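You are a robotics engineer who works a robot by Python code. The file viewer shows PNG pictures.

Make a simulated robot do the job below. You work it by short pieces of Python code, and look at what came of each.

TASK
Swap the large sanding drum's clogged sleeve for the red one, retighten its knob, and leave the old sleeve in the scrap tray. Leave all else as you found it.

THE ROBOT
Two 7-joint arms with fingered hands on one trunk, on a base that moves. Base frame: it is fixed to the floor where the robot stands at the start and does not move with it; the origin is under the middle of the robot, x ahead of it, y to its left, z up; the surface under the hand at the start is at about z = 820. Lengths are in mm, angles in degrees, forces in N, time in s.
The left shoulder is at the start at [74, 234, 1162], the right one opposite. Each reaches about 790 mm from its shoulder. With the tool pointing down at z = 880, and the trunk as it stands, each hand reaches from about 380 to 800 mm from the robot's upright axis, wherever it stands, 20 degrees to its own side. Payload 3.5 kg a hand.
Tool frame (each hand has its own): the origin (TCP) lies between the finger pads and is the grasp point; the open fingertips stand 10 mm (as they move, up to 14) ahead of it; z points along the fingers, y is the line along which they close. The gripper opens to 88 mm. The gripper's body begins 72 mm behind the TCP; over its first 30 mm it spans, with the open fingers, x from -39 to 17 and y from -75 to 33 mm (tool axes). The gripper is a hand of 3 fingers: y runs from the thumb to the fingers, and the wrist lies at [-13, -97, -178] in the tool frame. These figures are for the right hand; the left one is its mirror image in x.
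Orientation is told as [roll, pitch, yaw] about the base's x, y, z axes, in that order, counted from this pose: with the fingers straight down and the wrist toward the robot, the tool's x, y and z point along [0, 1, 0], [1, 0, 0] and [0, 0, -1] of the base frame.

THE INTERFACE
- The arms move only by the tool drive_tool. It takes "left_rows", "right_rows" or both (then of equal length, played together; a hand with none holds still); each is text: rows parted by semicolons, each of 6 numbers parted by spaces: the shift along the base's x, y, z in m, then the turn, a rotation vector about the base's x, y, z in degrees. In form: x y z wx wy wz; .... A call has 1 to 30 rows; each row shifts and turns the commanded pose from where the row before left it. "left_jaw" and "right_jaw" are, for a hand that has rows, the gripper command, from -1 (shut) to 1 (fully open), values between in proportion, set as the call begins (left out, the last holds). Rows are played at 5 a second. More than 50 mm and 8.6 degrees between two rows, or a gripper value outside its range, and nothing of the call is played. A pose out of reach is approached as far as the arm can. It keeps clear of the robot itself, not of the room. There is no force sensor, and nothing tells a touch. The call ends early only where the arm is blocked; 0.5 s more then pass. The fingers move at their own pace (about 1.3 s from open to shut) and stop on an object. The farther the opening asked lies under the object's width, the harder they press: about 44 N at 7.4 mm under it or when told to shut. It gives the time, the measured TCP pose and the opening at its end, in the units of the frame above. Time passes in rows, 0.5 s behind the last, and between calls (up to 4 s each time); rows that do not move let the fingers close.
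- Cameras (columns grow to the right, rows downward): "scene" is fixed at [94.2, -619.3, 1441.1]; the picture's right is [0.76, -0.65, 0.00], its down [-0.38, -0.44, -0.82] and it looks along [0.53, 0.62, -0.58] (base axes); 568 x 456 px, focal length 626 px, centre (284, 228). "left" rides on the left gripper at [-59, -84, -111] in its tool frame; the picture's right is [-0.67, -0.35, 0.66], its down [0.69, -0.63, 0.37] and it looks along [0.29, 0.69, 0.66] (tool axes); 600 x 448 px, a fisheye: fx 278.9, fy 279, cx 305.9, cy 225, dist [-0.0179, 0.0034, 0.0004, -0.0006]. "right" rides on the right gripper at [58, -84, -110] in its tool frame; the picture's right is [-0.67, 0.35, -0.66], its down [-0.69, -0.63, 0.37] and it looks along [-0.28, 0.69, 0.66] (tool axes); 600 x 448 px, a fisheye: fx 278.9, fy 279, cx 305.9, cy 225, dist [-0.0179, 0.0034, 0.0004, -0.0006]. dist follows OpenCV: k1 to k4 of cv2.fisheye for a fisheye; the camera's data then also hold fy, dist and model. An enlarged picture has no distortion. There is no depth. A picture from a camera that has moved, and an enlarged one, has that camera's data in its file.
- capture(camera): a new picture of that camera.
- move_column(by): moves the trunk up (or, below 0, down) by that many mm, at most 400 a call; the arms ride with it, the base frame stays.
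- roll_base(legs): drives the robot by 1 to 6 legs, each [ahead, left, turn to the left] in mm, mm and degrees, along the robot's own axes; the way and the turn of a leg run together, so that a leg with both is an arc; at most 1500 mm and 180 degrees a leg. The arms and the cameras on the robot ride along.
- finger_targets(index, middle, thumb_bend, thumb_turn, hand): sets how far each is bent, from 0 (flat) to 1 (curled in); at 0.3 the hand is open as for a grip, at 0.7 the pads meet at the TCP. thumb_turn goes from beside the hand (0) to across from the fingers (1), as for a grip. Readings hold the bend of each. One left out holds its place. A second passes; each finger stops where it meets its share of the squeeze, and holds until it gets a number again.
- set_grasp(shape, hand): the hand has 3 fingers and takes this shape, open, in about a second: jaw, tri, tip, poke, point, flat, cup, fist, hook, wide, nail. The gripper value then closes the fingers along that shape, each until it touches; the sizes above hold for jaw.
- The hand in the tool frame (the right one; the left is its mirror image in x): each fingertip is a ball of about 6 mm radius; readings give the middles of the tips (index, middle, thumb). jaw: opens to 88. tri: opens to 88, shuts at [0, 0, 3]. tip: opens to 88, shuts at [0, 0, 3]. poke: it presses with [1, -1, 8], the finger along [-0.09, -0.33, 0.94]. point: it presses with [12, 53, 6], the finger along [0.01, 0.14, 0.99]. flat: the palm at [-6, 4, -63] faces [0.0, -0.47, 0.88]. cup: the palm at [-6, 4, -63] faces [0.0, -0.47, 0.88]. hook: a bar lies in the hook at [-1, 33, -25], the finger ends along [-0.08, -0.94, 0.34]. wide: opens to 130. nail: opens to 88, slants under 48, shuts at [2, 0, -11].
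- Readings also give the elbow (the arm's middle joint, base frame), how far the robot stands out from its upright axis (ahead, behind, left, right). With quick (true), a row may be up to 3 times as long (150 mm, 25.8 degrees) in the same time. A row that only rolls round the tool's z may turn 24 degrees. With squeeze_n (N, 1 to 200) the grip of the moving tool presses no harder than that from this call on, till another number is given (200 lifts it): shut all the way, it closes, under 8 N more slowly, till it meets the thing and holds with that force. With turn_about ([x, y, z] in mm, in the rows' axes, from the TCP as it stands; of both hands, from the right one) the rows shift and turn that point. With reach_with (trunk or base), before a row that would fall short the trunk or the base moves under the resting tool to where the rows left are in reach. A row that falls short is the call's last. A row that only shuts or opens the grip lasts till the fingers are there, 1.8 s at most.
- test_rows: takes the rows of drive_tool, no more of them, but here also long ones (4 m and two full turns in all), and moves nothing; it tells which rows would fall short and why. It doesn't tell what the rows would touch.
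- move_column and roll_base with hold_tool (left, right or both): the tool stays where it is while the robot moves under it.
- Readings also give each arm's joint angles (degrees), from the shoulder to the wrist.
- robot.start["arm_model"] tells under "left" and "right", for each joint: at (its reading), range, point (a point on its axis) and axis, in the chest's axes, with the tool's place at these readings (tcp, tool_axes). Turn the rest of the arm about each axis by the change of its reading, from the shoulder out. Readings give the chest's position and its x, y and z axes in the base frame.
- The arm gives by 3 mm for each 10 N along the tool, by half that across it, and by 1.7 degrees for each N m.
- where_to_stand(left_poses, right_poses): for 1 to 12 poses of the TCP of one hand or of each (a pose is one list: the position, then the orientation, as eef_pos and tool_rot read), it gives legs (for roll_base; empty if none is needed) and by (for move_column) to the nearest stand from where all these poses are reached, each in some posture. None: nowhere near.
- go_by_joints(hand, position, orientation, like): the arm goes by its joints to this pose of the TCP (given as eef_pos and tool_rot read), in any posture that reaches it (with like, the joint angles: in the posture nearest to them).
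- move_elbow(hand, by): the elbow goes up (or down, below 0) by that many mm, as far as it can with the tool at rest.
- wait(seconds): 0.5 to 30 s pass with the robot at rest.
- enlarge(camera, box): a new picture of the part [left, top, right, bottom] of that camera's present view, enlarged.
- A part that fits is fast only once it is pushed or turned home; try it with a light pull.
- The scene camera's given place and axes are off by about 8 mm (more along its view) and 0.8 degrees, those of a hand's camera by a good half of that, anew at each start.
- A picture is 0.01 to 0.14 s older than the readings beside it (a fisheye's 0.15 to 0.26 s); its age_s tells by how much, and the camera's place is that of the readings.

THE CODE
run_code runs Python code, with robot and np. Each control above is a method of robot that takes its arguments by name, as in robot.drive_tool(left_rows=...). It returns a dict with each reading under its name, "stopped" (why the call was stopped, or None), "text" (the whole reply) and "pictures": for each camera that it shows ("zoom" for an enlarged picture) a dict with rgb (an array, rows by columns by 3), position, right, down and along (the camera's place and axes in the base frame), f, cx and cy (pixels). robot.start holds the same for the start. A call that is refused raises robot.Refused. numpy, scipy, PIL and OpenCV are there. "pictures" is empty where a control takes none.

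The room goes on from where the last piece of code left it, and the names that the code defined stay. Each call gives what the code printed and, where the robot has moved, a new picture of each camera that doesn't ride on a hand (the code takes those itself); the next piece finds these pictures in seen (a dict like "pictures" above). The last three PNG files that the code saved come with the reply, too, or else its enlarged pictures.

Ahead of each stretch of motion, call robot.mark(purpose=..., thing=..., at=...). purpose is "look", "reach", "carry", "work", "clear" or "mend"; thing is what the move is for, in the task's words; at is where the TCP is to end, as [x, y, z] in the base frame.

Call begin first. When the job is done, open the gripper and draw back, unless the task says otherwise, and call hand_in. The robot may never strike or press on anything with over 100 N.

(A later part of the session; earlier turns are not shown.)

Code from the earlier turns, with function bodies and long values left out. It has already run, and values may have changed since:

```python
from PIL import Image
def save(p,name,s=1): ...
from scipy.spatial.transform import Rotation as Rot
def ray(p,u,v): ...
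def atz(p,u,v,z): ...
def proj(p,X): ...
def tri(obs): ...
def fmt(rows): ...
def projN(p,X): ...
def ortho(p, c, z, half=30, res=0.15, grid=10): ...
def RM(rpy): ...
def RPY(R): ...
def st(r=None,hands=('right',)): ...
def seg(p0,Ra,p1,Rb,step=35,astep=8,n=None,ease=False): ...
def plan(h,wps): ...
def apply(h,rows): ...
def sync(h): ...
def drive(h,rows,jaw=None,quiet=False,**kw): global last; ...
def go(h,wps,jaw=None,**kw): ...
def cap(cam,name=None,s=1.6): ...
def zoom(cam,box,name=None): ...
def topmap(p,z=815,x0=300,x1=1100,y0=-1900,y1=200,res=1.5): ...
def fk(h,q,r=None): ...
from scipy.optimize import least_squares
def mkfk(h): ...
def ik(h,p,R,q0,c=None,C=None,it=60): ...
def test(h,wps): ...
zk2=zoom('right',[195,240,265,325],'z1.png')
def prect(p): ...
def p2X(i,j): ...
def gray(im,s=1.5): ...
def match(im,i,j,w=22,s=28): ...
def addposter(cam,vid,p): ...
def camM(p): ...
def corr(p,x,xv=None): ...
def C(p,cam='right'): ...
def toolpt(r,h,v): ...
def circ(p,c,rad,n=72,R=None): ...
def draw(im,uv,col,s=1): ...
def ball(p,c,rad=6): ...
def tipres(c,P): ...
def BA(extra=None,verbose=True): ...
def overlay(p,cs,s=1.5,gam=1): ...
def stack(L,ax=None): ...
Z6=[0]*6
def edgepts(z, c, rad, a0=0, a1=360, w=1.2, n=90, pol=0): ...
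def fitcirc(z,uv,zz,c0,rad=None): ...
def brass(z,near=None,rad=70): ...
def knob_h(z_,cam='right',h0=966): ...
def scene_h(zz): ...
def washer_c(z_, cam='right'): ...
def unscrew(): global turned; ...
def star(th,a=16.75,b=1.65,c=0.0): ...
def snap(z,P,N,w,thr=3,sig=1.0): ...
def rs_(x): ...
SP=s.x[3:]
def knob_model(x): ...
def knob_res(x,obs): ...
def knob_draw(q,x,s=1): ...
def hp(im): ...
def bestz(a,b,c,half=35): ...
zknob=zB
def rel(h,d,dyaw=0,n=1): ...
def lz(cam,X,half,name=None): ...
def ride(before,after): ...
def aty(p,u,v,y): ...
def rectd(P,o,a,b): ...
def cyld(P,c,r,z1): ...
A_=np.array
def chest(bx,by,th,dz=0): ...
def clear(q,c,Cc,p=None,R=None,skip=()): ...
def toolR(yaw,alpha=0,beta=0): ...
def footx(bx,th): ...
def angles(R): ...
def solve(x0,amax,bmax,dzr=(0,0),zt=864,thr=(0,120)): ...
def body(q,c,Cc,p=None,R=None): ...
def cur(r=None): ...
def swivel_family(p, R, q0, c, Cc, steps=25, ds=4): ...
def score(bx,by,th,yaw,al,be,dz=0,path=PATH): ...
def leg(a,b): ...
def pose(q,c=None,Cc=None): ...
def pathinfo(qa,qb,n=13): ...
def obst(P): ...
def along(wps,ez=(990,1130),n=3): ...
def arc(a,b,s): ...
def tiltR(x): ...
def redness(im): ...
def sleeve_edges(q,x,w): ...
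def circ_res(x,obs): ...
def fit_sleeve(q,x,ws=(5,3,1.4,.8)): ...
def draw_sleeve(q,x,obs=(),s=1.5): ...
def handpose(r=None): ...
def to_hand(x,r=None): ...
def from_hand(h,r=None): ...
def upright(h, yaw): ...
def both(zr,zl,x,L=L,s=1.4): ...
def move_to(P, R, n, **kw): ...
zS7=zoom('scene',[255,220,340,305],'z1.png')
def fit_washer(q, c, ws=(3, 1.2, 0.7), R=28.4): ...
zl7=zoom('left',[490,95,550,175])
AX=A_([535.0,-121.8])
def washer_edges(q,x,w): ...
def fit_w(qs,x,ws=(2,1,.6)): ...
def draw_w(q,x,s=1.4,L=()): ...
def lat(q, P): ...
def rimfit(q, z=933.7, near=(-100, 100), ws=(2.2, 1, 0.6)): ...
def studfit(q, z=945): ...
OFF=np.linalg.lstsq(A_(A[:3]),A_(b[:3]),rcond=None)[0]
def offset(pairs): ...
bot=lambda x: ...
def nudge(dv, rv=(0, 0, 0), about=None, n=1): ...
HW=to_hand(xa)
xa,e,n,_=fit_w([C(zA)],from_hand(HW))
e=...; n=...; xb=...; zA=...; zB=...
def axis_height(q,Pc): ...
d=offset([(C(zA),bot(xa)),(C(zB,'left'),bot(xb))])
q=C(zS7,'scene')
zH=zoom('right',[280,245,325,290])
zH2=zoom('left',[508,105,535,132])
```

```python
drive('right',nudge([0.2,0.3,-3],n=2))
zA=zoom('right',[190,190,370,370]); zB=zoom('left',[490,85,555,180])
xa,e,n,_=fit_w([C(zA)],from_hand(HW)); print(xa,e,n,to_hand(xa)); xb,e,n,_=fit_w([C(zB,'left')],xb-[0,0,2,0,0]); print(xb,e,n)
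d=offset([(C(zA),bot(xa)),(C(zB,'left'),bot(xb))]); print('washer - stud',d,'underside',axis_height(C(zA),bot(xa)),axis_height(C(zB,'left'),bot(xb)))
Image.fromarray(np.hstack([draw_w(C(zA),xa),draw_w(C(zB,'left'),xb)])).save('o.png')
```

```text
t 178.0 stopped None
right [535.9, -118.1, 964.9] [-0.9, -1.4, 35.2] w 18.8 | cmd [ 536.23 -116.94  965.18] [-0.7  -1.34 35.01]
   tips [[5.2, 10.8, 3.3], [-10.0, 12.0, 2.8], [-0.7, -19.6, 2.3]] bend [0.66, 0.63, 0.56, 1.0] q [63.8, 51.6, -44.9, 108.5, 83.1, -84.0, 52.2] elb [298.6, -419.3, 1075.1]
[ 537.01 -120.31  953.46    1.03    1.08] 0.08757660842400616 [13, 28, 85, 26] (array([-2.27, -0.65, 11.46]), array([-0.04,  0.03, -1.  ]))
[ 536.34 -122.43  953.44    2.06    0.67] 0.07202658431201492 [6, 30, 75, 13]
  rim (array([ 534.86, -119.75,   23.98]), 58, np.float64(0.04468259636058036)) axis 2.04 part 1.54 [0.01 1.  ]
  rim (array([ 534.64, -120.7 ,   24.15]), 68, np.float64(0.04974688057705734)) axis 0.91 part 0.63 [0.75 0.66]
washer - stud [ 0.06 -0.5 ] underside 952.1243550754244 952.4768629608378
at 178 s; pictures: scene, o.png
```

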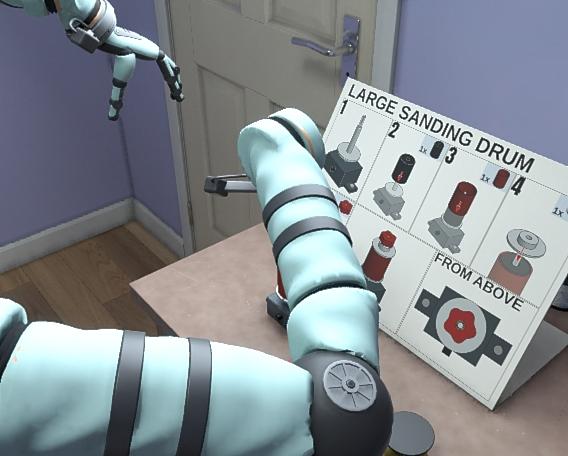

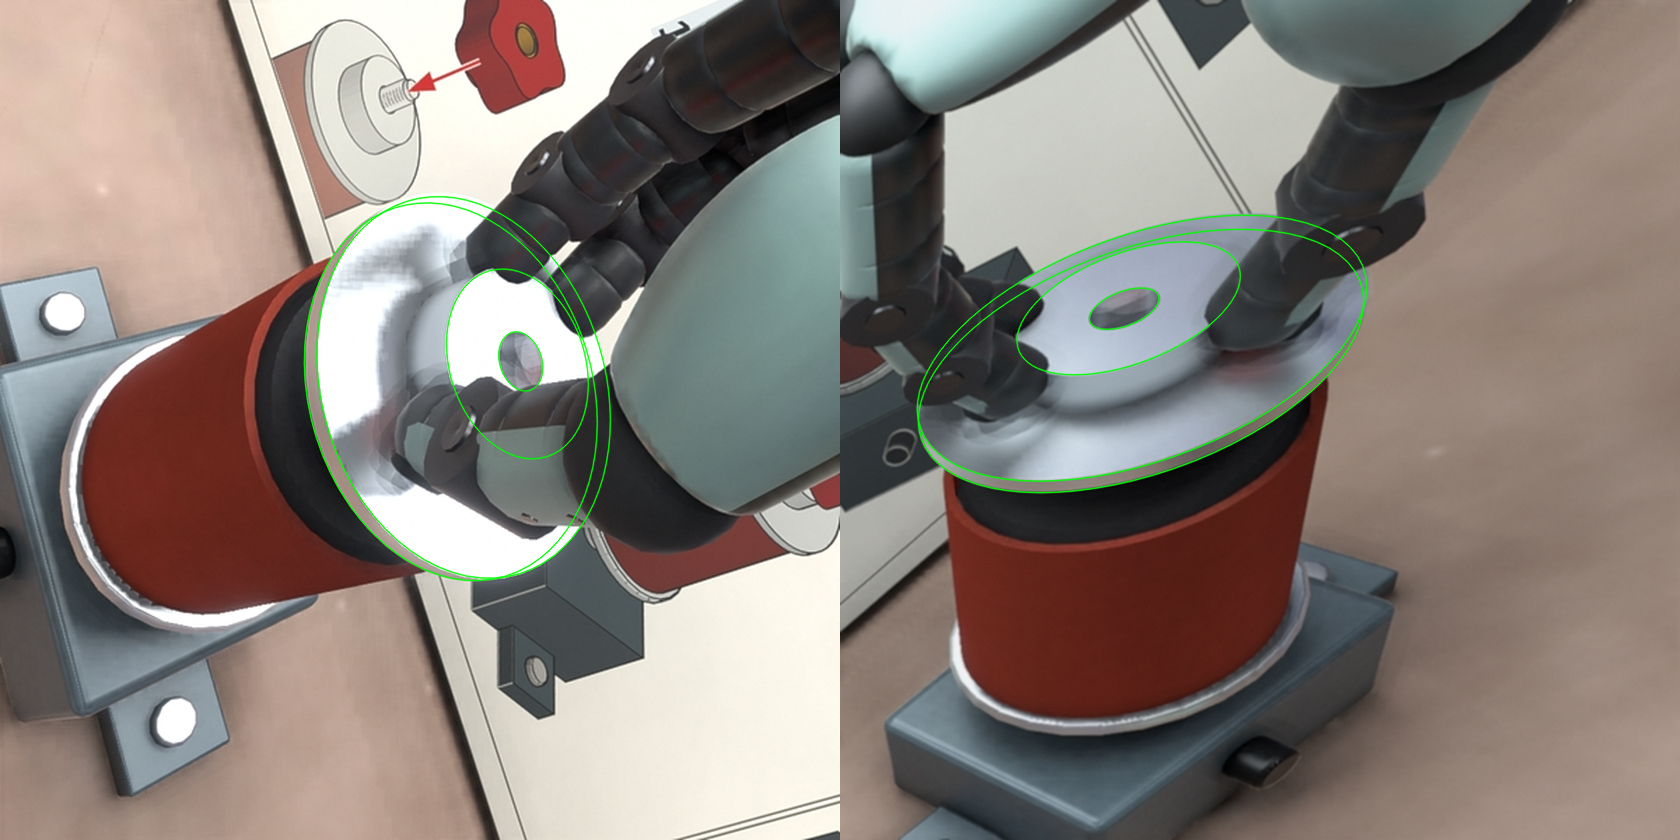

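```python
drive('right',nudge([0,0.4,-12],n=3)+nudge([0,0,-6.8],n=2))
zA=zoom('right',[190,190,370,370]); zB=zoom('left',[490,85,555,180])
xb,e,n,_=fit_w([C(zB,'left')],A_([535.3,-122.2,937,0,0])); print(xb,e,n)
Image.fromarray(np.hstack([overlay(C(zA),[],1.4),draw_w(C(zB,'left'),xb)])).save('o.png')
```

```text
t 179.3 stopped None
right [535.6, -117.9, 947.1] [-0.9, -1.5, 35.2] w 18.9 | cmd [ 536.23 -116.54  946.38] [-0.7  -1.34 35.01]
   tips [[5.2, 10.8, 3.3], [-9.0, 13.4, 3.4], [0.6, -19.8, 2.2]] bend [0.66, 0.64, 0.56, 1.0] q [61.8, 50.8, -45.5, 108.1, 80.3, -82.2, 51.3] elb [298.4, -418.5, 1068.4]
[ 537.17 -122.81  934.46   -0.54   -1.1 ] 0.11771416362739107 [13, 29, 55, 27]
at 179 s; pictures: scene, o.png
```

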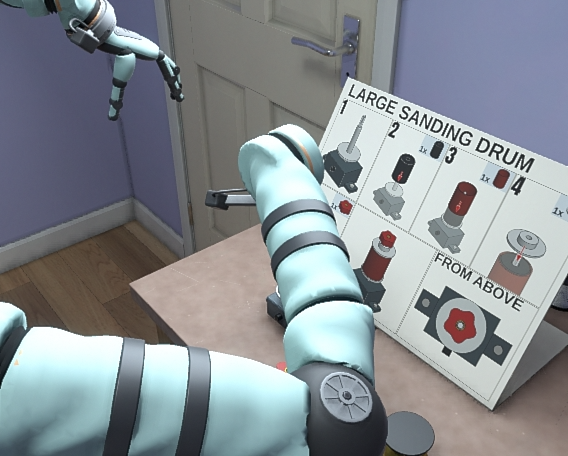

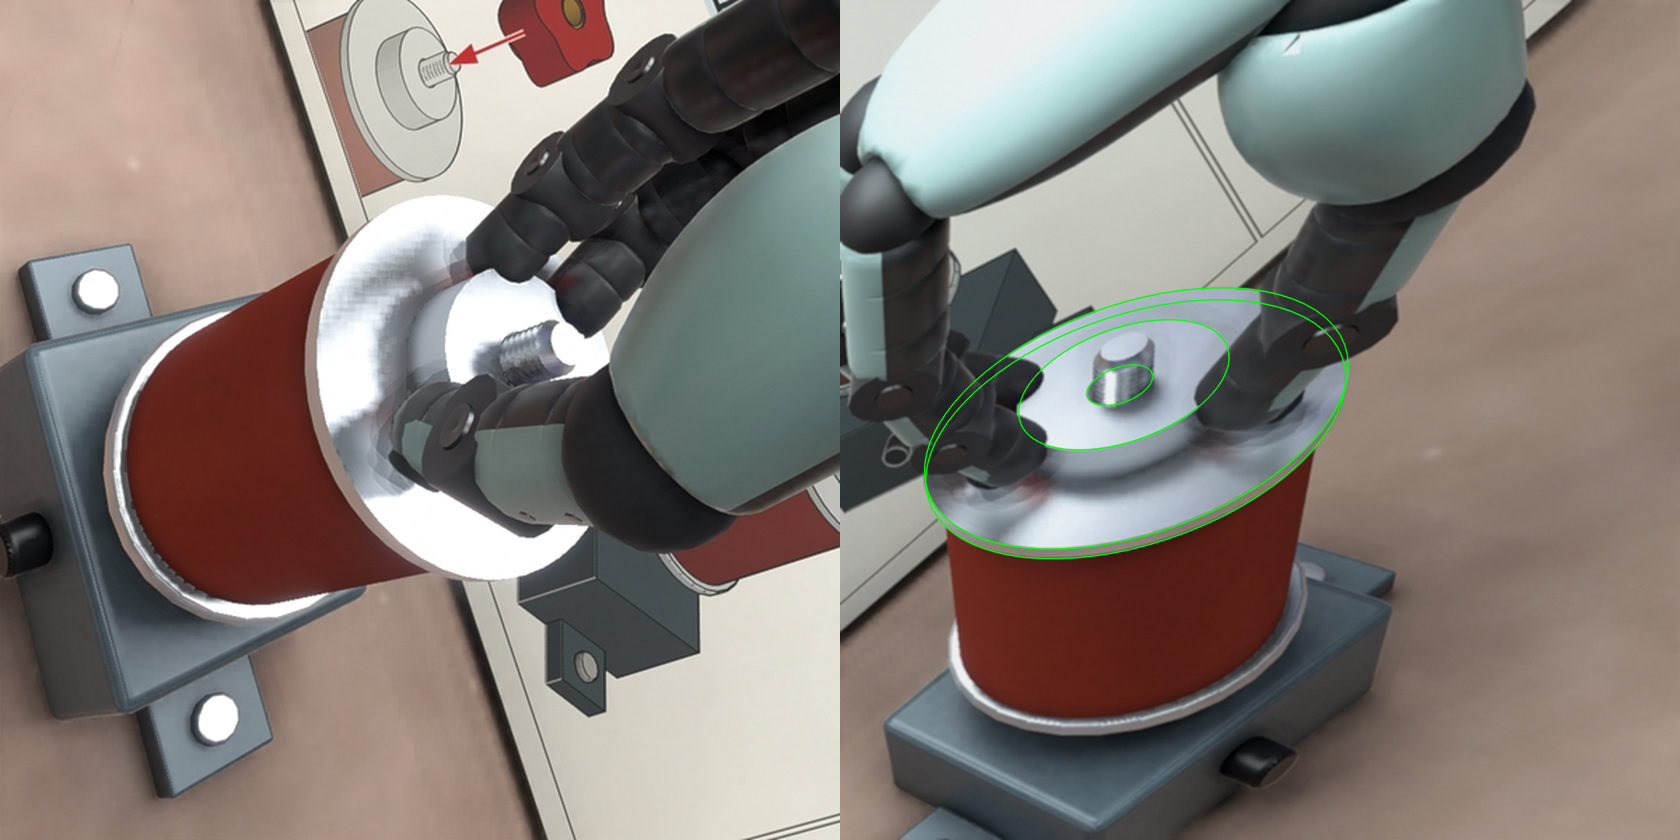

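```python
def knob_edges(q,x,w):
    A,Bb,N,R=knob_model(x); out=[]; red=redness(q['rgb'])
    toc=q['position']-x[:3]; toc/=np.linalg.norm(toc)
    T=np.roll(A,-1,0)-np.roll(A,1,0); Nn=np.cross(T,R[:,2]); Nn/=np.linalg.norm(Nn,axis=1)[:,None]
    far=(Nn@toc)<-.1
    uv,ix=snap(q,A[far],Nn[far],w,thr=6); keep=[]
    for (u,v),i in zip(uv,ix):
        P=A[far][i]; d=projN(q,P+Nn[far][i])-projN(q,P); d/=np.linalg.norm(d); a=(A_([u,v])+4*d).astype(int); b=(A_([u,v])-4*d).astype(int)
        try:
            if red[b[1],b[0]]>.12 and red[a[1],a[0]]<red[b[1],b[0]]-.08: keep.append((u,v))
        except IndexError: pass
    if keep: out.append((q,A_(keep),0))
    uv,ix=snap(q,Bb,N,min(w,.7),thr=5)
    if len(uv): out.append((q,uv,1))
    return out
def fit_knob(qs,x,ws=(2,1,.6),fixtilt=False,fixz=False):
    x=A_(x,float); free=[0,1,5]+([] if fixtilt else [3,4])+([] if fixz else [2])
    for w in ws:
        obs=sum([knob_edges(q,x,w) for q in qs],[])
        def f(v): y=x.copy(); y[free]=v; return knob_res(y,obs)
        s=least_squares(f,x[free],loss='cauchy',f_scale=max(.08,w/8)); x[free]=s.x
    return x,np.median(abs(s.fun)),[len(o[1]) for o in obs]
zK=lz('left',[455,-203,835],22); q=C(zK,'left'); u,v,a=brass(zK,proj(q,[455,-203,837]),90); c0=atz(q,u,v,837); print(c0)
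best=None
for ph in range(0,72,12):
    try:
        r_=fit_knob([q],[*c0,0,0,ph],fixtilt=True,fixz=True)
        if best is None or r_[2][0]>best[2][0]: best=r_
    except Exception as ex: pass
print(best); xk=best[0]
q2=C(zknob); u,v,a=brass(zknob,(225,270),80); print(atz(q2,u,v,837),tri([(q,*brass(zK,proj(q,[455,-203,837]),90)[:2]),(q2,u,v)]))
Image.fromarray(np.hstack([knob_draw(q,xk),ortho(q,c0,837,30,.1)])).save('o.png')
```

```text
[ 453.06 -201.64  837.  ]
None
Traceback (most recent call last):
  File "code100", line 31, in <module>
    print(best); xk=best[0]
                    ~~~~^^^
TypeError: 'NoneType' object is not subscriptable
at 179 s; pictures: 335_zoom.png
```

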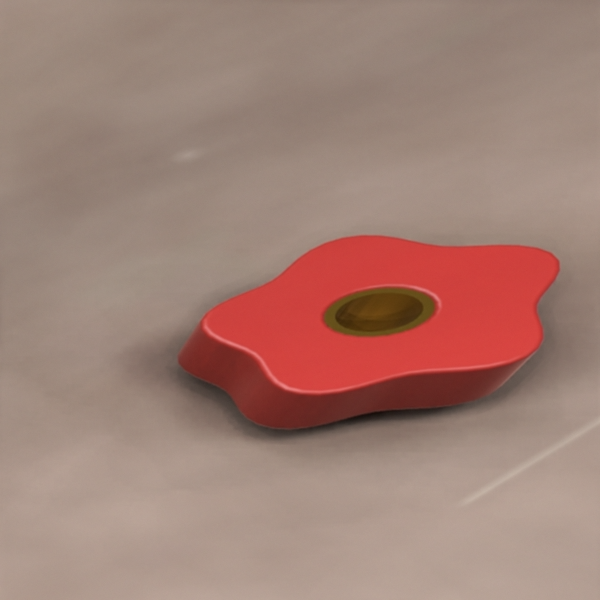

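```python
TK=np.radians(np.arange(0,360,3))
def knob_model(x):
    R=Rot.from_rotvec(np.radians([x[3],x[4],0])).as_matrix()@Rot.from_euler('z',x[5],degrees=True).as_matrix()
    N=np.stack([np.cos(TK),np.sin(TK),0*TK],1); return x[:3]+(N*star(TK,*SP)[:,None])@R.T,x[:3]+(N*5.5)@R.T,N@R.T,R
best=None
for ph in range(0,72,12):
    r_=fit_knob([q],[*c0,0,0,ph],fixtilt=True,fixz=True)
    if best is None or r_[2][0]>best[2][0]: best=r_
print(best); xk=best[0]
q2=C(zknob); u,v,a=brass(zknob,(225,270),80); print(atz(q2,u,v,837),tri([(q,*brass(zK,proj(q,[455,-203,837]),90)[:2]),(q2,u,v)]))
r2=fit_knob([q2],[*atz(q2,u,v,837),0,0,xk[5]],fixtilt=True); print(r2)
Image.fromarray(np.hstack([knob_draw(q,xk),knob_draw(q2,r2[0]),ortho(q,c0,837,30,.1)])).save('o.png')
```

```text
(array([ 453.16, -201.61,  837.  ,    0.  ,    0.  ,   28.26]), np.float64(0.09449453669904528), [58, 120])
[ 453.15 -199.87  837.  ] (array([ 452.53, -200.58,  838.1 ]), [0.4, 0.4])
(array([ 451.36, -201.09,  839.12,    0.  ,    0.  ,   29.47]), np.float64(0.09157708270193154), [39, 120])
at 179 s; pictures: o.png
```

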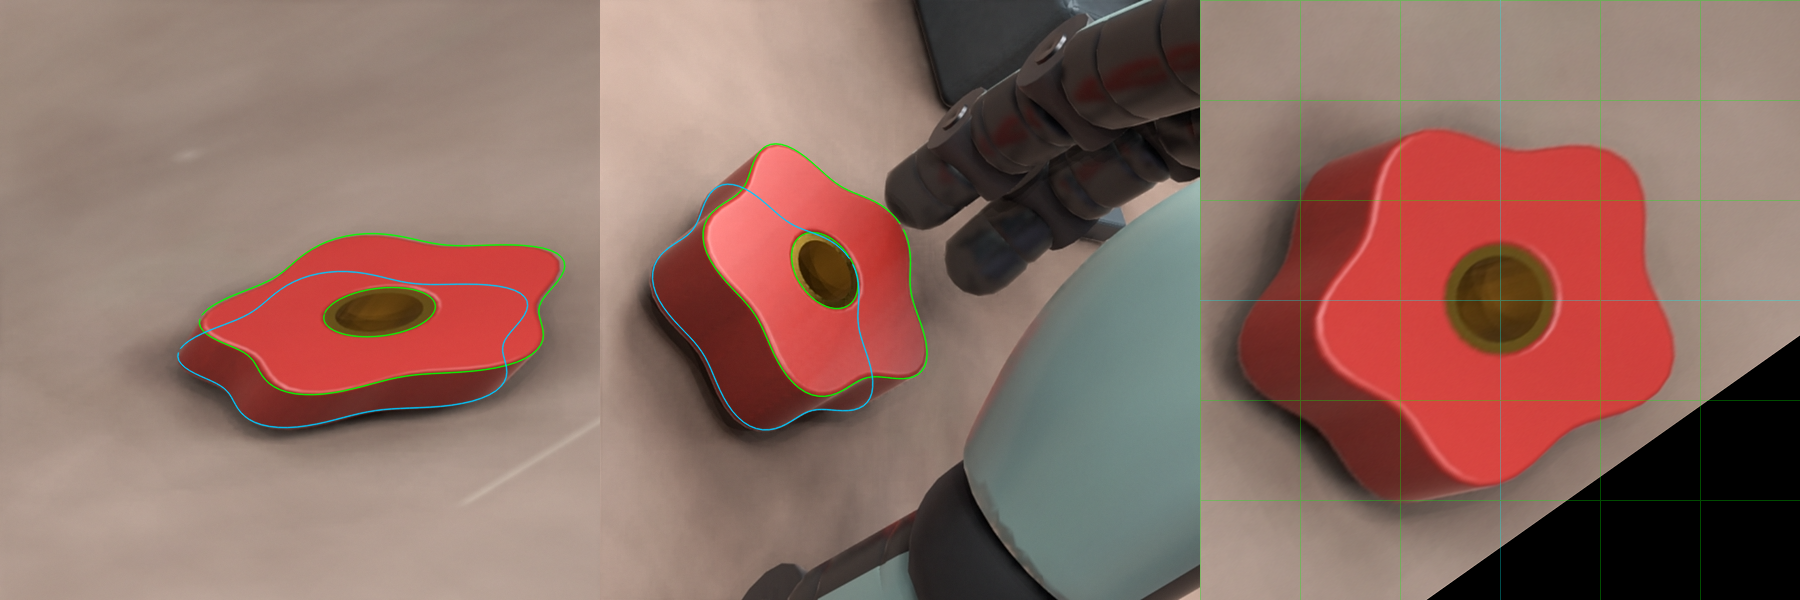

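```python
robot.mark(purpose='clear',thing='washer',at=[533,-122,978])
drive('right',[Z6]+rel('right',[0,0,14],n=1),jaw=-0.15,quiet=True)
robot.mark(purpose='reach',thing='knob',at=[453,-201,834])
sync('right'); Rk_=RM([0,0,32]); PK=A_([453,-201,834.])+Rk_@A_([1,1,0.])
go('right',[([530,-124,980],None,dict(n=1)),([478,-178,968],Rk_,dict(n=3)),(PK+[2,0,70],None,dict(n=2)),(PK+[0,0,24],None,dict(n=2))],jaw=0.2)
zA=zoom('right',[210,200,350,340]); q=C(zA); u,v,a=brass(zA,proj(q,[453,-201,837]),70)
xk,e,n=fit_knob([q],[*atz(q,u,v,837),0,0,29],fixtilt=True); print(xk,e,n); xk2,e,n=fit_knob([q],[*atz(q,u,v,837),0,0,29],fixtilt=True,fixz=True); print(xk2,e,n)
Image.fromarray(knob_draw(q,xk2)).save('z1.png')
zW1=lz('right',[*AX,935],55,'z2.png'); zL8=zoom('left',[490,85,555,180],'z3.png')
```

```text
t 183.2 stopped None
right [452.4, -201.0, 857.6] [0.1, 0.1, 32.0] w 50.6 | cmd [ 453.32 -199.62  858.  ] [ 0.  0. 32.]
   tips [[5.2, 32.2, 2.9], [-9.9, 31.9, 2.6], [-0.1, -33.5, 1.4]] bend [0.46, 0.46, 0.49, 1.0] q [37.4, 64.0, -41.1, 123.1, 68.1, -70.1, 49.5] elb [198.6, -488.8, 1037.4]
[ 451.35 -202.09  837.16    0.      0.     29.88] 0.03241149534084986 [17, 120]
[ 451.49 -202.1   837.      0.      0.     29.73] 0.035507310420674454 [18, 120]
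at 183 s; pictures: scene, z1.png, z2.png, z3.png
```

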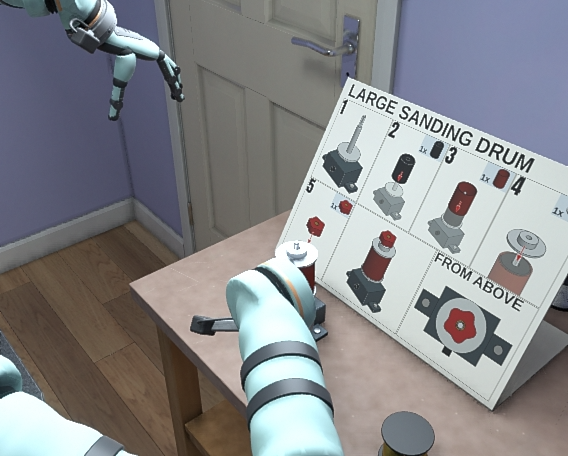

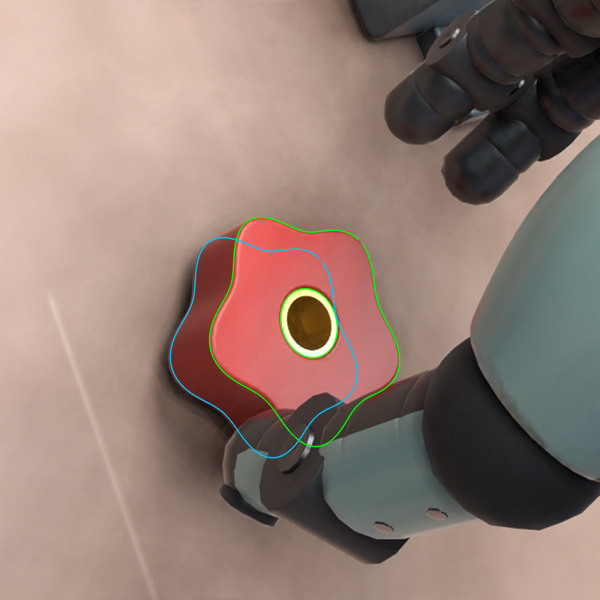

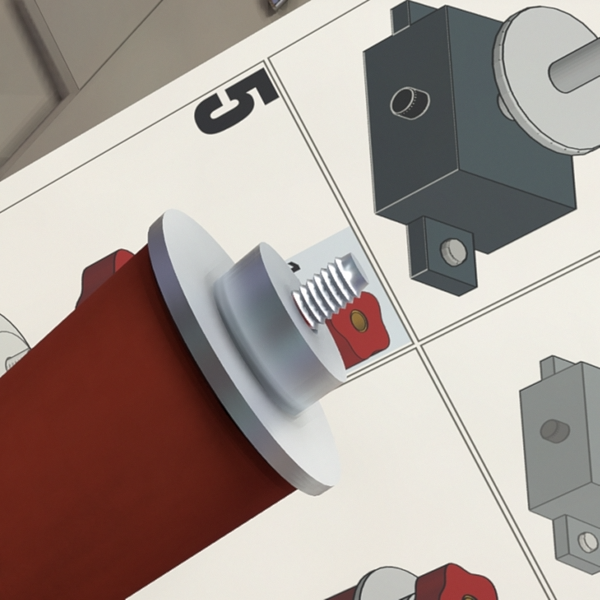

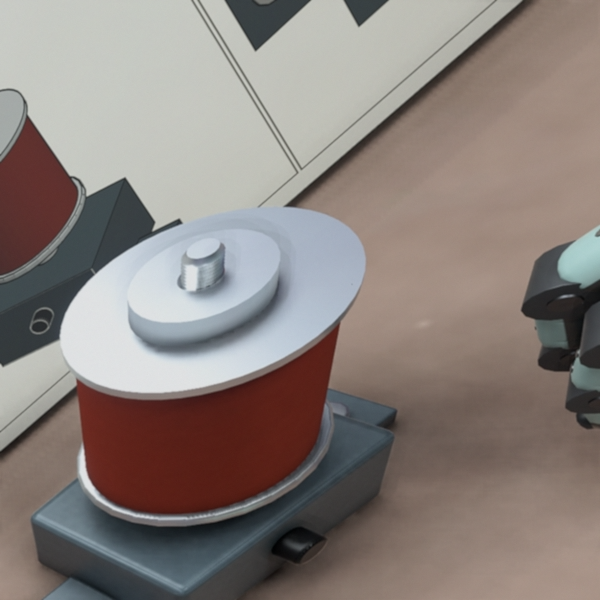

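```python
zS8=zoom('scene',[255,220,340,305])
drive('right',rel('right',[-0.3,0.4,-15],n=2)+rel('right',[0,0,-8.6],n=2),quiet=True)
drive('right',[Z6],jaw=-1,squeeze_n=12)
robot.mark(purpose='carry',thing='knob',at=[535,-121,968])
drive('right',rel('right',[0,0,8],n=1)+rel('right',[0,0,25],n=1))
zA=zoom('right',[240,200,350,310]); q=C(zA); p,R=handpose(); c0=p+R@[-1,-1,-3]; u,v,a=brass(zA,proj(q,c0),90)
xk,e,n=fit_knob([q],[*atz(q,u,v,c0[2]),0,0,30]); print(xk,e,n,to_hand(xk))
Image.fromarray(knob_draw(q,xk)).save('z1.png')
```

```text
t 186.0 stopped None
right [453.2, -199.8, 834.3] [0.1, 0.1, 32.0] w 29.6 | cmd [ 453.02 -199.22  834.4 ] [ 0.  0. 32.]
   tips [[5.4, 19.2, 3.0], [-9.5, 20.9, 3.2], [0.3, -23.5, 2.6]] bend [0.58, 0.57, 0.56, 1.0] q [35.4, 61.7, -42.3, 120.6, 64.2, -67.7, 47.7] elb [194.7, -485.4, 1020.2]
t 186.9 stopped None
right [453.2, -197.5, 866.4] [0.0, 0.0, 32.0] w 30.2 | cmd [ 453.02 -199.22  867.4 ] [ 0.  0. 32.]
   tips [[5.4, 19.2, 3.0], [-9.1, 21.1, 3.0], [0.3, -22.0, 1.7]] bend [0.58, 0.57, 0.56, 1.0] q [38.7, 64.4, -41.0, 123.7, 69.5, -71.2, 50.5] elb [203.8, -490.9, 1041.3]
[ 456.07 -200.61  869.54    2.38    0.76   31.6 ] 0.0293826368622363 [30, 120] (array([-4.16,  0.79, -3.14]), array([-0.04, -0.01, -1.  ]))
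at 187 s; pictures: scene, z1.png
```

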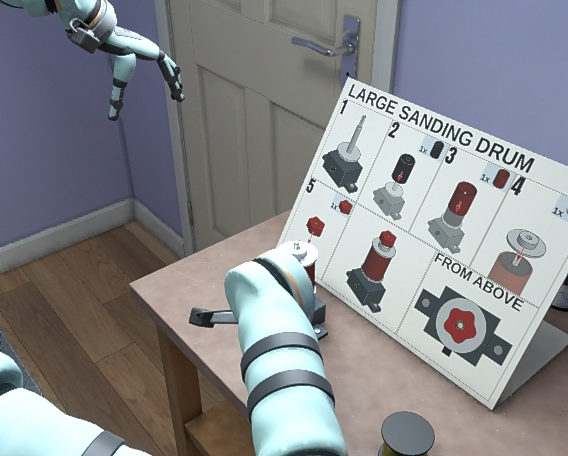

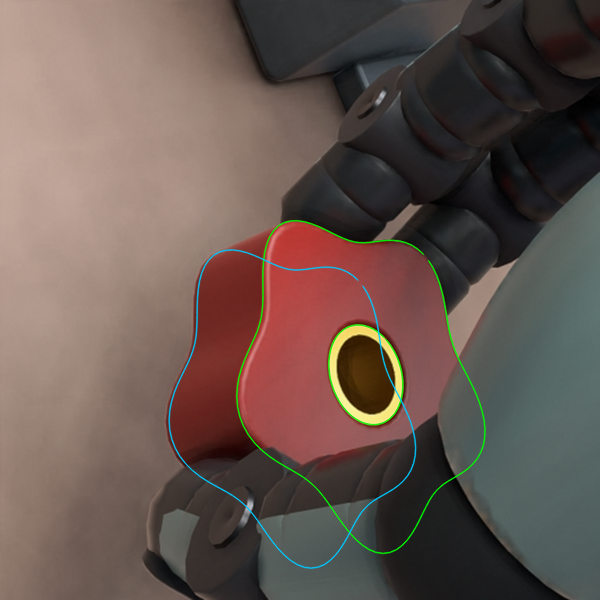

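```python
HK=to_hand(xk); kphi=xk[5]-32
Rv=RM([0,0,55]); Pt=np.r_[AX,981]-Rv@HK[0]; print(Pt); sync('right')
go('right',[([462,-192,960],[0,0,42],dict(n=3)),(Pt+[-35,-33,8],[0,0,50],dict(n=2)),(Pt,Rv,dict(n=3))])
def knob_edges(q,x,w):
    A,Bb,N,R=knob_model(x); out=[]; red=redness(q['rgb'])
    toc=q['position']-x[:3]; toc/=np.linalg.norm(toc)
    T=np.roll(A,-1,0)-np.roll(A,1,0); Nn=np.cross(T,R[:,2]); Nn/=np.linalg.norm(Nn,axis=1)[:,None]
    for sel,dz,kind in (((Nn@toc)<-.1,0,0),((Nn@toc)>.3,-KT,2)):
        PP=A[sel]+R[:,2]*dz; uv,ix=snap(q,PP,Nn[sel],w,thr=6); keep=[]
        for (u,v),i in zip(uv,ix):
            d=projN(q,PP[i]+Nn[sel][i])-projN(q,PP[i]); d/=np.linalg.norm(d); a=(A_([u,v])+4*d).astype(int); b=(A_([u,v])-4*d).astype(int)
            try:
                if red[b[1],b[0]]>.12 and red[a[1],a[0]]<red[b[1],b[0]]-.1: keep.append((u,v))
            except IndexError: pass
        if keep: out.append((q,A_(keep),kind))
    uv,ix=snap(q,Bb,N,min(w,.7),thr=5)
    if len(uv): out.append((q,uv[::2],1))
    return out
def knob_res(x,obs):
    R=knob_model(x)[3]; out=[]
    for q,uv,kind in obs:
        D=A_([ray(q,u,v) for u,v in uv]); n=R[:,2]; c0=x[:3]-(KT*n if kind==2 else 0); t=((c0-q['position'])@n)/(D@n); L=(q['position']+D*t[:,None]-c0)@R
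        rr=np.linalg.norm(L[:,:2],axis=1); out.append(rr-(star(np.arctan2(L[:,1],L[:,0]),*SP) if kind!=1 else 5.55))
    return np.concatenate(out)
# star thickness and outline from pictures in which the knob is known to be level
for KT in (11.0,11.5,12.0,12.5):
    print(KT,fit_knob([C(zk2)],[535.6,-122.4,963.3,0,0,-13.5])[:2],fit_knob([C(zknob)],[451.4,-201.1,839,0,0,29.5])[:2])
zA=zoom('right',[200,200,350,350]); zB=zoom('left',[490,85,550,165])
Image.fromarray(np.hstack([zA['rgb'],zB['rgb']])).save('o.png')
```

```text
[ 531.14 -120.06  977.86]
t 188.9 stopped None
right [530.7, -120.9, 977.4] [-0.1, 0.1, 54.9] w 30.2 | cmd [ 531.14 -120.06  977.86] [ 0.  0. 55.]
   tips [[5.4, 19.2, 3.0], [-9.1, 21.1, 3.0], [0.3, -22.0, 1.7]] bend [0.59, 0.57, 0.55, 1.0] q [65.3, 53.0, -42.8, 102.8, 100.5, -81.4, 24.7] elb [302.4, -423.0, 1087.2]
11.0 (array([ 534.24, -121.17,  966.25,   -0.71,    1.68,  -14.08]), np.float64(0.06564975106539173)) (array([ 446.09, -204.08,  844.43,   -2.1 ,    1.9 ,   29.12]), np.float64(0.09151790392100079))
11.5 (array([ 534.78, -121.65,  965.01,   -0.65,    0.81,  -13.76]), np.float64(0.049310878508162403)) (array([ 448.25, -202.83,  842.21,   -1.08,    1.5 ,   29.65]), np.float64(0.10749989158333051))
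12.0 (array([ 535.27, -122.1 ,  963.96,   -0.28,    0.15,  -13.62]), np.float64(0.045795195696328506)) (array([ 450.13, -201.8 ,  840.36,   -0.25,    0.93,   29.87]), np.float64(0.08942884376752769))
12.5 (array([ 535.72, -122.54,  962.98,    0.04,   -0.43,  -13.51]), np.float64(0.047183144247393116)) (array([ 451.91, -200.74,  838.55,    0.42,    0.19,   30.  ]), np.float64(0.06168222130849088))
at 189 s; pictures: scene, o.png
```

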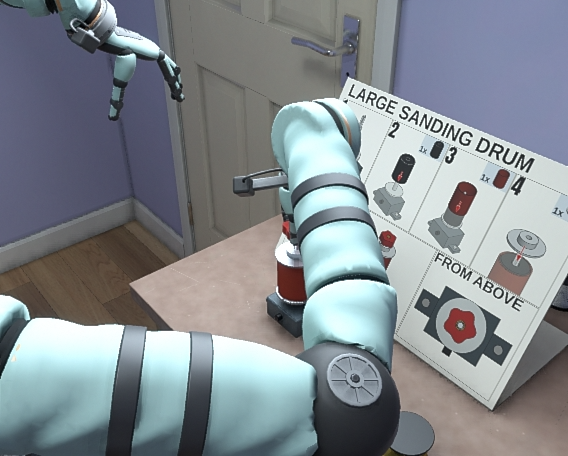

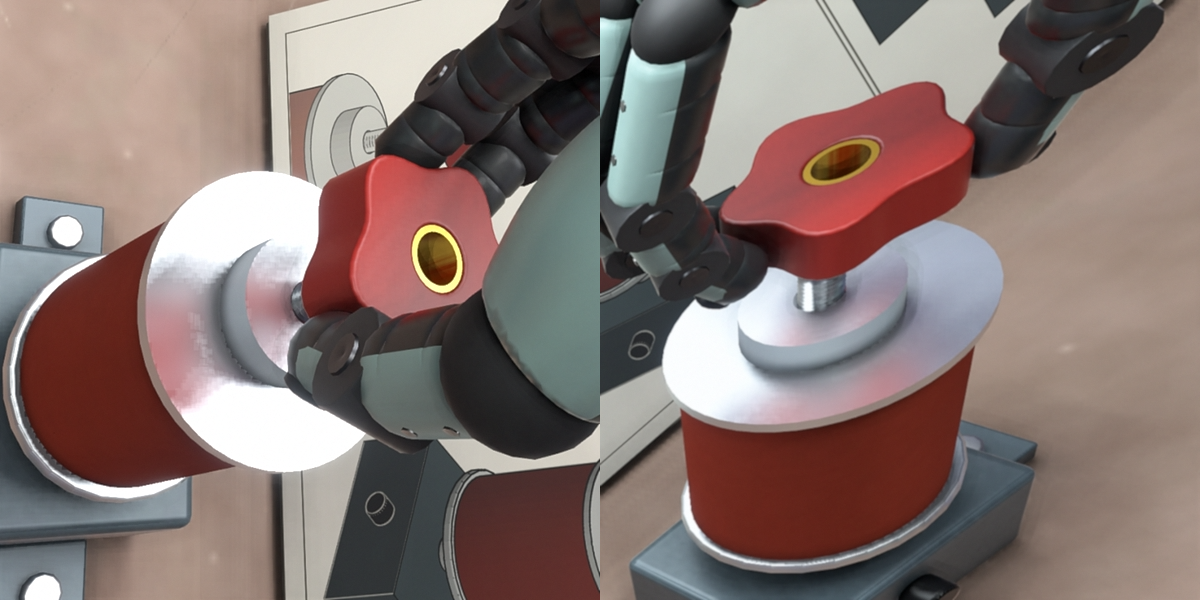

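```python
KT=12.3
A=[];b=[]
for q,zr_ in ((C(zL8,'left'),np.arange(948.5,953,.4)),(C(zS8,'scene'),np.arange(948.5,953,.4)),(C(zW1),np.arange(948.5,953.5,.3))):
    if q['position'][2]>1000: w_=fit_washer(q,np.r_[AX,937.])[0]; l,n=lat(q,w_)
    else:
        d=AX-q['position'][:2]; d/=np.linalg.norm(d); n3=A_([-d[1],d[0],0]); c_=np.r_[AX,935.5]; uv,ix=snap(q,A_([c_+28.4*n3,c_-28.4*n3]),A_([n3,-n3]),3)
        l=np.mean([lat(q,q['position']+ray(q,u,v)*100)[0] for u,v in uv]); n=n3[:2]; w_=uv
    s=studfit(q,zr_); print(w_,'washer',round(l,2),'stud',s,n); A.append(n); b.append(s[0]-l)
OFFW=np.linalg.lstsq(A_(A),A_(b),rcond=None)[0]; print('stud - washer',OFFW,A_(A)@OFFW-b)
def measure_knob(zA,zB,x0):
    out=[];A=[];b=[]
    for q in (C(zA),C(zB,'left')):
        u,v,a=brass(q,proj(q,x0[:3]),75); x=A_(x0,float); x[:3]=atz(q,u,v,x0[2])
        x,e,n=fit_knob([q],x); w_,ew,nw=fit_washer(q,np.r_[AX,937.]); ax=w_[:2]+OFFW; nz=tiltR(x)[:,2]
        l,nn=lat(q,ax); m,_=lat(q,x[:3]-17*nz); d=x[:3]-q['position']; t=((ax-q['position'][:2])@d[:2])/(d[:2]@d[:2]); h=q['position'][2]+t*d[2]
        print(' ',x,round(e,3),n,'washer',w_,'lateral',round(m-l,2),nn,'top if on axis',round(h,2)); A.append(nn); b.append(m-l); out.append(x)
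    d=np.linalg.solve(A_(A),A_(b)); print('  foot - stud',d)
    Image.fromarray(np.hstack([knob_draw(C(zA),out[0],1.4),knob_draw(C(zB,'left'),out[1],1.4)])).save('o.png')
    return out,d
(xa,xb),d=measure_knob(zA,zB,np.r_[from_hand(HK),55+kphi])
```

```text
[ 535.56 -121.39   28.42] washer 0.69 stud (np.float64(0.05499999999956795), np.float64(0.18861071019429343)) [0.75 0.66]
[ 537.09 -120.84   28.52] washer -0.91 stud (np.float64(-0.494999999999603), np.float64(0.12468014633015484)) [-0.75  0.67]
[[161.76 214.36]
 [332.3  488.24]] washer 0.45 stud (np.float64(0.49499999999998523), np.float64(0.2537592788969509)) [-0.37  0.93]
stud - washer [-0.69 -0.19] [-0.01 -0.03  0.03]
  [ 535.41 -122.05  981.24    1.01    1.49   55.21] 0.042 [28, 25, 60] washer [ 535.34 -121.19   28.47] lateral -0.45 [-0.35  0.94] top if on axis 981.72
  [ 534.89 -124.91  980.7     0.79    1.09   55.59] 0.054 [61, 32, 53] washer [ 535.61 -121.51   28.51] lateral -2.19 [0.75 0.66] top if on axis 982.98
  foot - stud [-1.88 -1.18]
at 189 s; pictures: o.png
```

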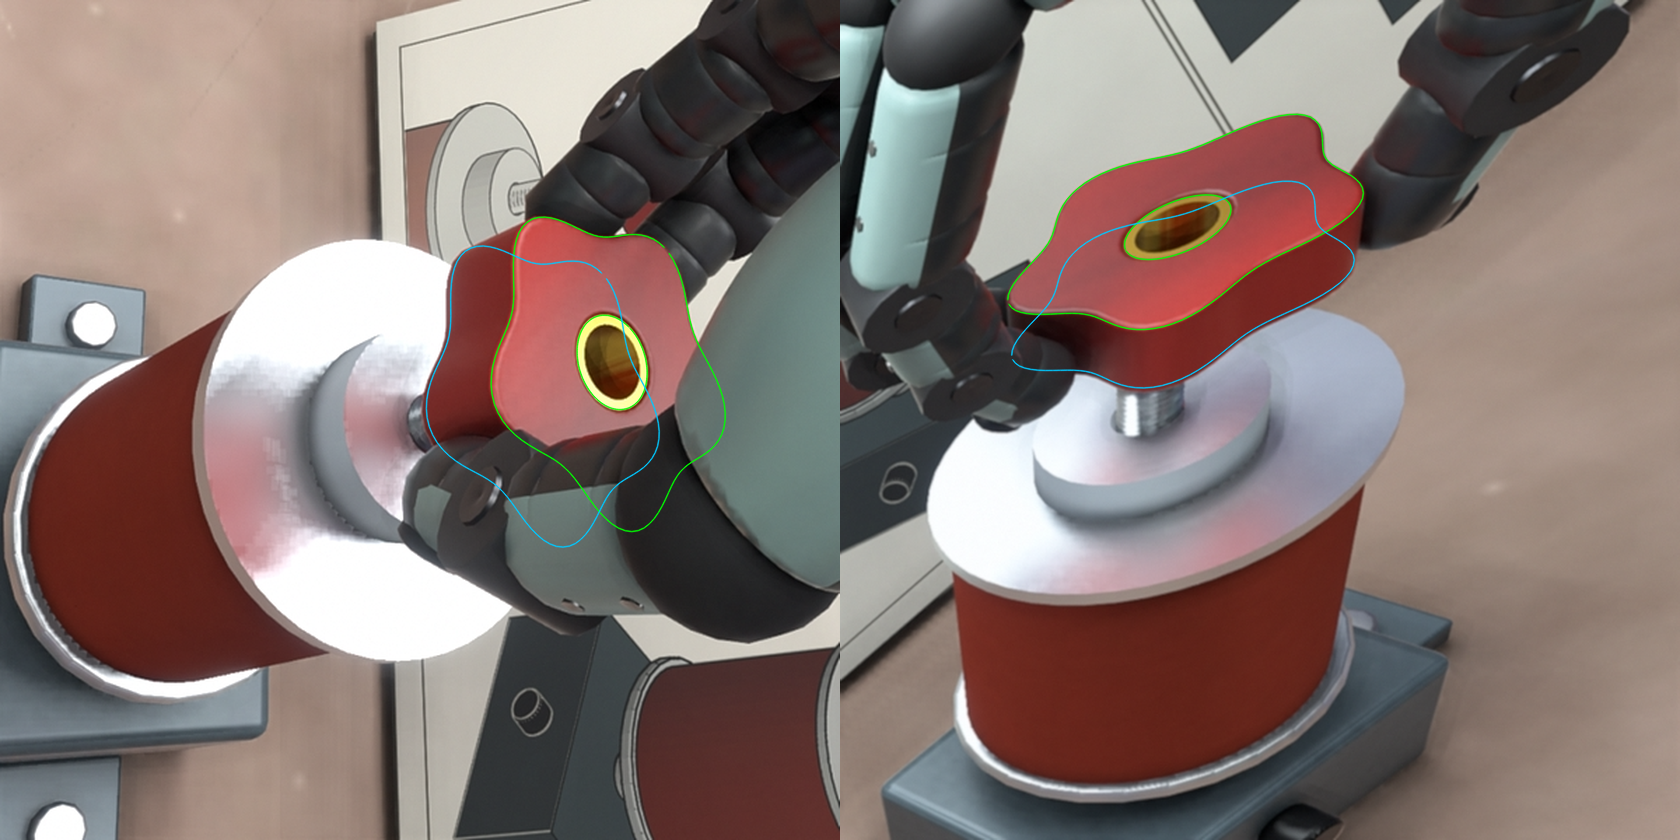

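```python
HK=to_hand(xa); foot=xa[:3]-17*tiltR(xa)[:,2]
robot.mark(purpose='work',thing='knob',at=[533,-120,966])
drive('right',nudge([1.9,1.2,-8],[-0.9,-1.3,0],foot,n=3))
zA=zoom('right',[200,200,350,350]); zB=zoom('left',[490,85,550,165])
(xa,xb),d=measure_knob(zA,zB,np.r_[from_hand(HK),55.3]); print(to_hand(xa))
```

```text
t 189.7 stopped None
right [533.8, -119.2, 970.1] [-1.2, 0.1, 54.8] w 30.2 | cmd [ 532.74 -118.66  969.74] [-1.58 -0.01 55.  ]
   tips [[5.4, 19.2, 3.0], [-9.1, 21.1, 3.0], [0.3, -22.0, 1.7]] bend [0.59, 0.57, 0.55, 1.0] q [64.8, 52.3, -43.4, 102.9, 98.1, -80.8, 24.6] elb [302.7, -418.9, 1080.7]
  [ 536.72 -120.6   974.06    0.27    0.6    55.29] 0.037 [27, 22, 60] washer [ 533.71 -121.65   28.2 ] lateral 0.08 [-0.33  0.95] top if on axis 977.89
  [ 537.53 -122.74  974.75    0.2     0.2    55.55] 0.052 [60, 33, 60] washer [ 535.56 -121.53   28.47] lateral 1.32 [0.75 0.66] top if on axis 977.18
  foot - stud [1.29 0.53]
(array([-3.27,  0.53, -3.89]), array([-0.03,  0.  , -1.  ]))
at 190 s; pictures: scene, o.png
```

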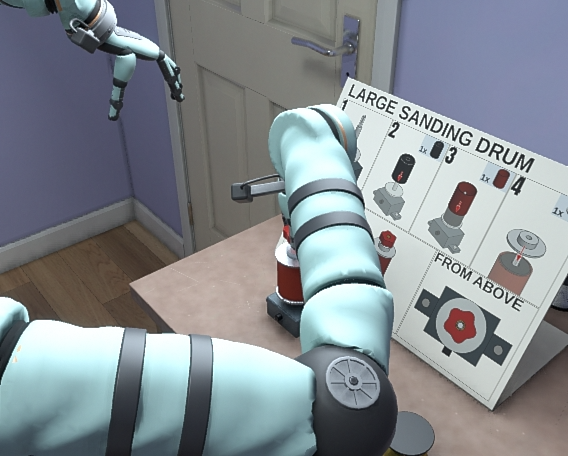

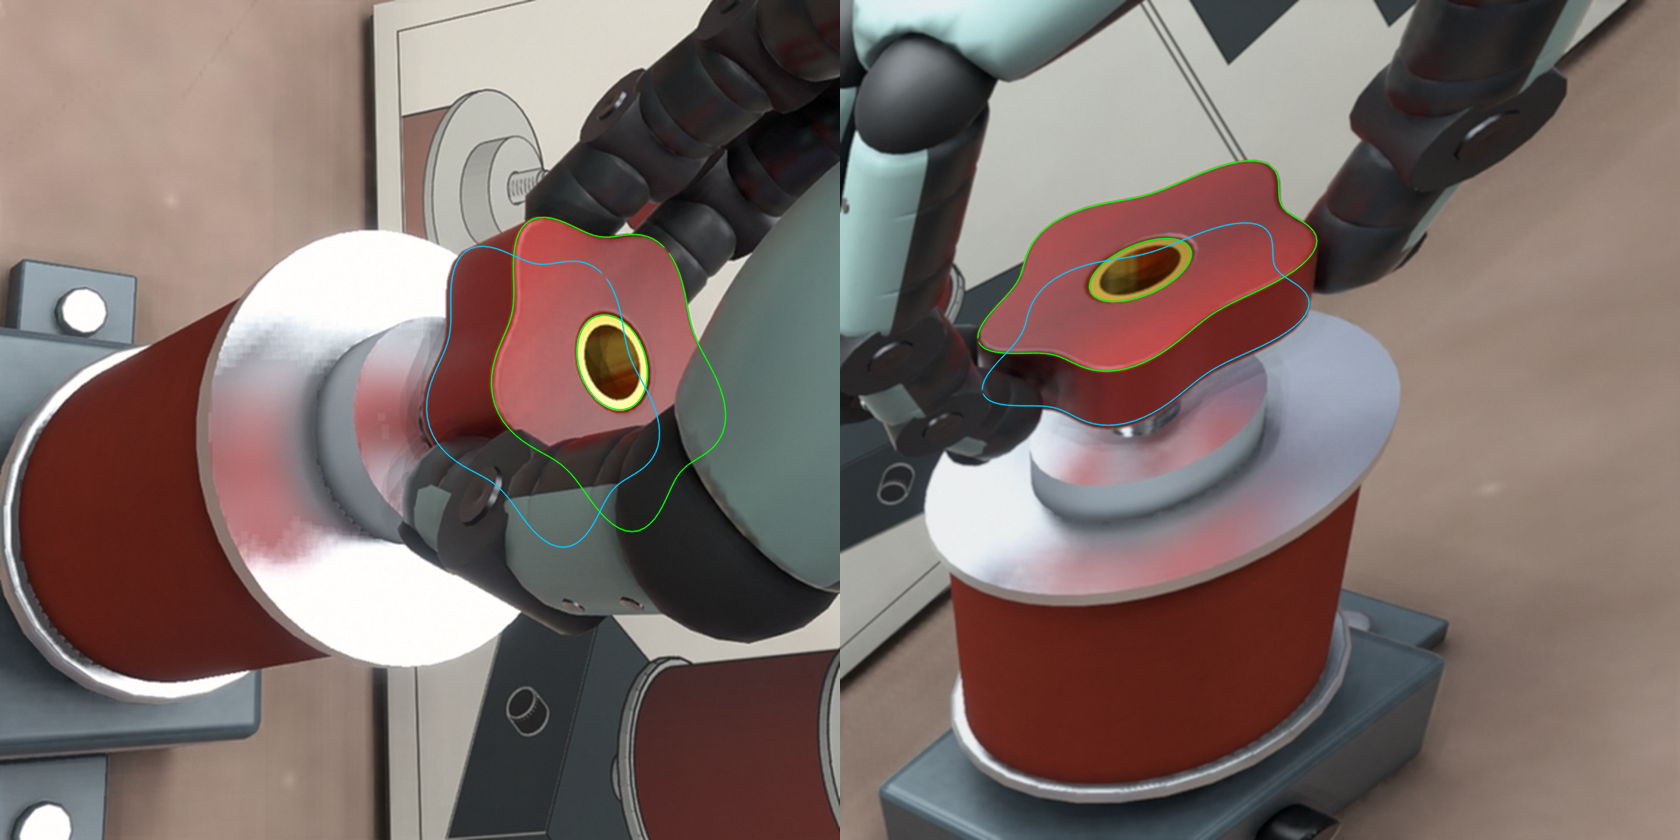

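```python
HK=to_hand(xa)
drive('right',nudge([-1.2,-0.5,-2.8],n=2))
zA=zoom('right',[200,200,350,350]); zB=zoom('left',[490,85,550,165])
(xa,xb),d=measure_knob(zA,zB,np.r_[from_hand(HK),55.3]); print(to_hand(xa))
```

```text
t 190.4 stopped None
right [531.2, -119.8, 967.9] [-1.2, 0.1, 54.8] w 30.2 | cmd [ 531.54 -119.16  966.94] [-1.58 -0.01 55.  ]
   tips [[5.4, 19.2, 3.0], [-9.1, 21.1, 3.0], [0.3, -22.0, 1.7]] bend [0.59, 0.57, 0.55, 1.0] q [64.4, 52.2, -43.4, 103.2, 97.6, -80.5, 24.6] elb [303.3, -421.0, 1079.8]
  [ 535.28 -120.11  970.95    0.1     0.57   55.34] 0.043 [29, 22, 60] washer [ 534.32 -120.42   28.36] lateral 0.02 [-0.31  0.95] top if on axis 972.65
  [ 537.67 -122.97  970.94    0.25    0.1    55.8 ] 0.052 [60, 20, 60] washer [ 535.68 -121.46   28.47] lateral 1.17 [0.75 0.66] top if on axis 973.64
  foot - stud [1.19 0.42]
(array([-3.58,  2.1 , -2.98]), array([-0.03,  0.  , -1.  ]))
at 190 s; pictures: scene, o.png
```

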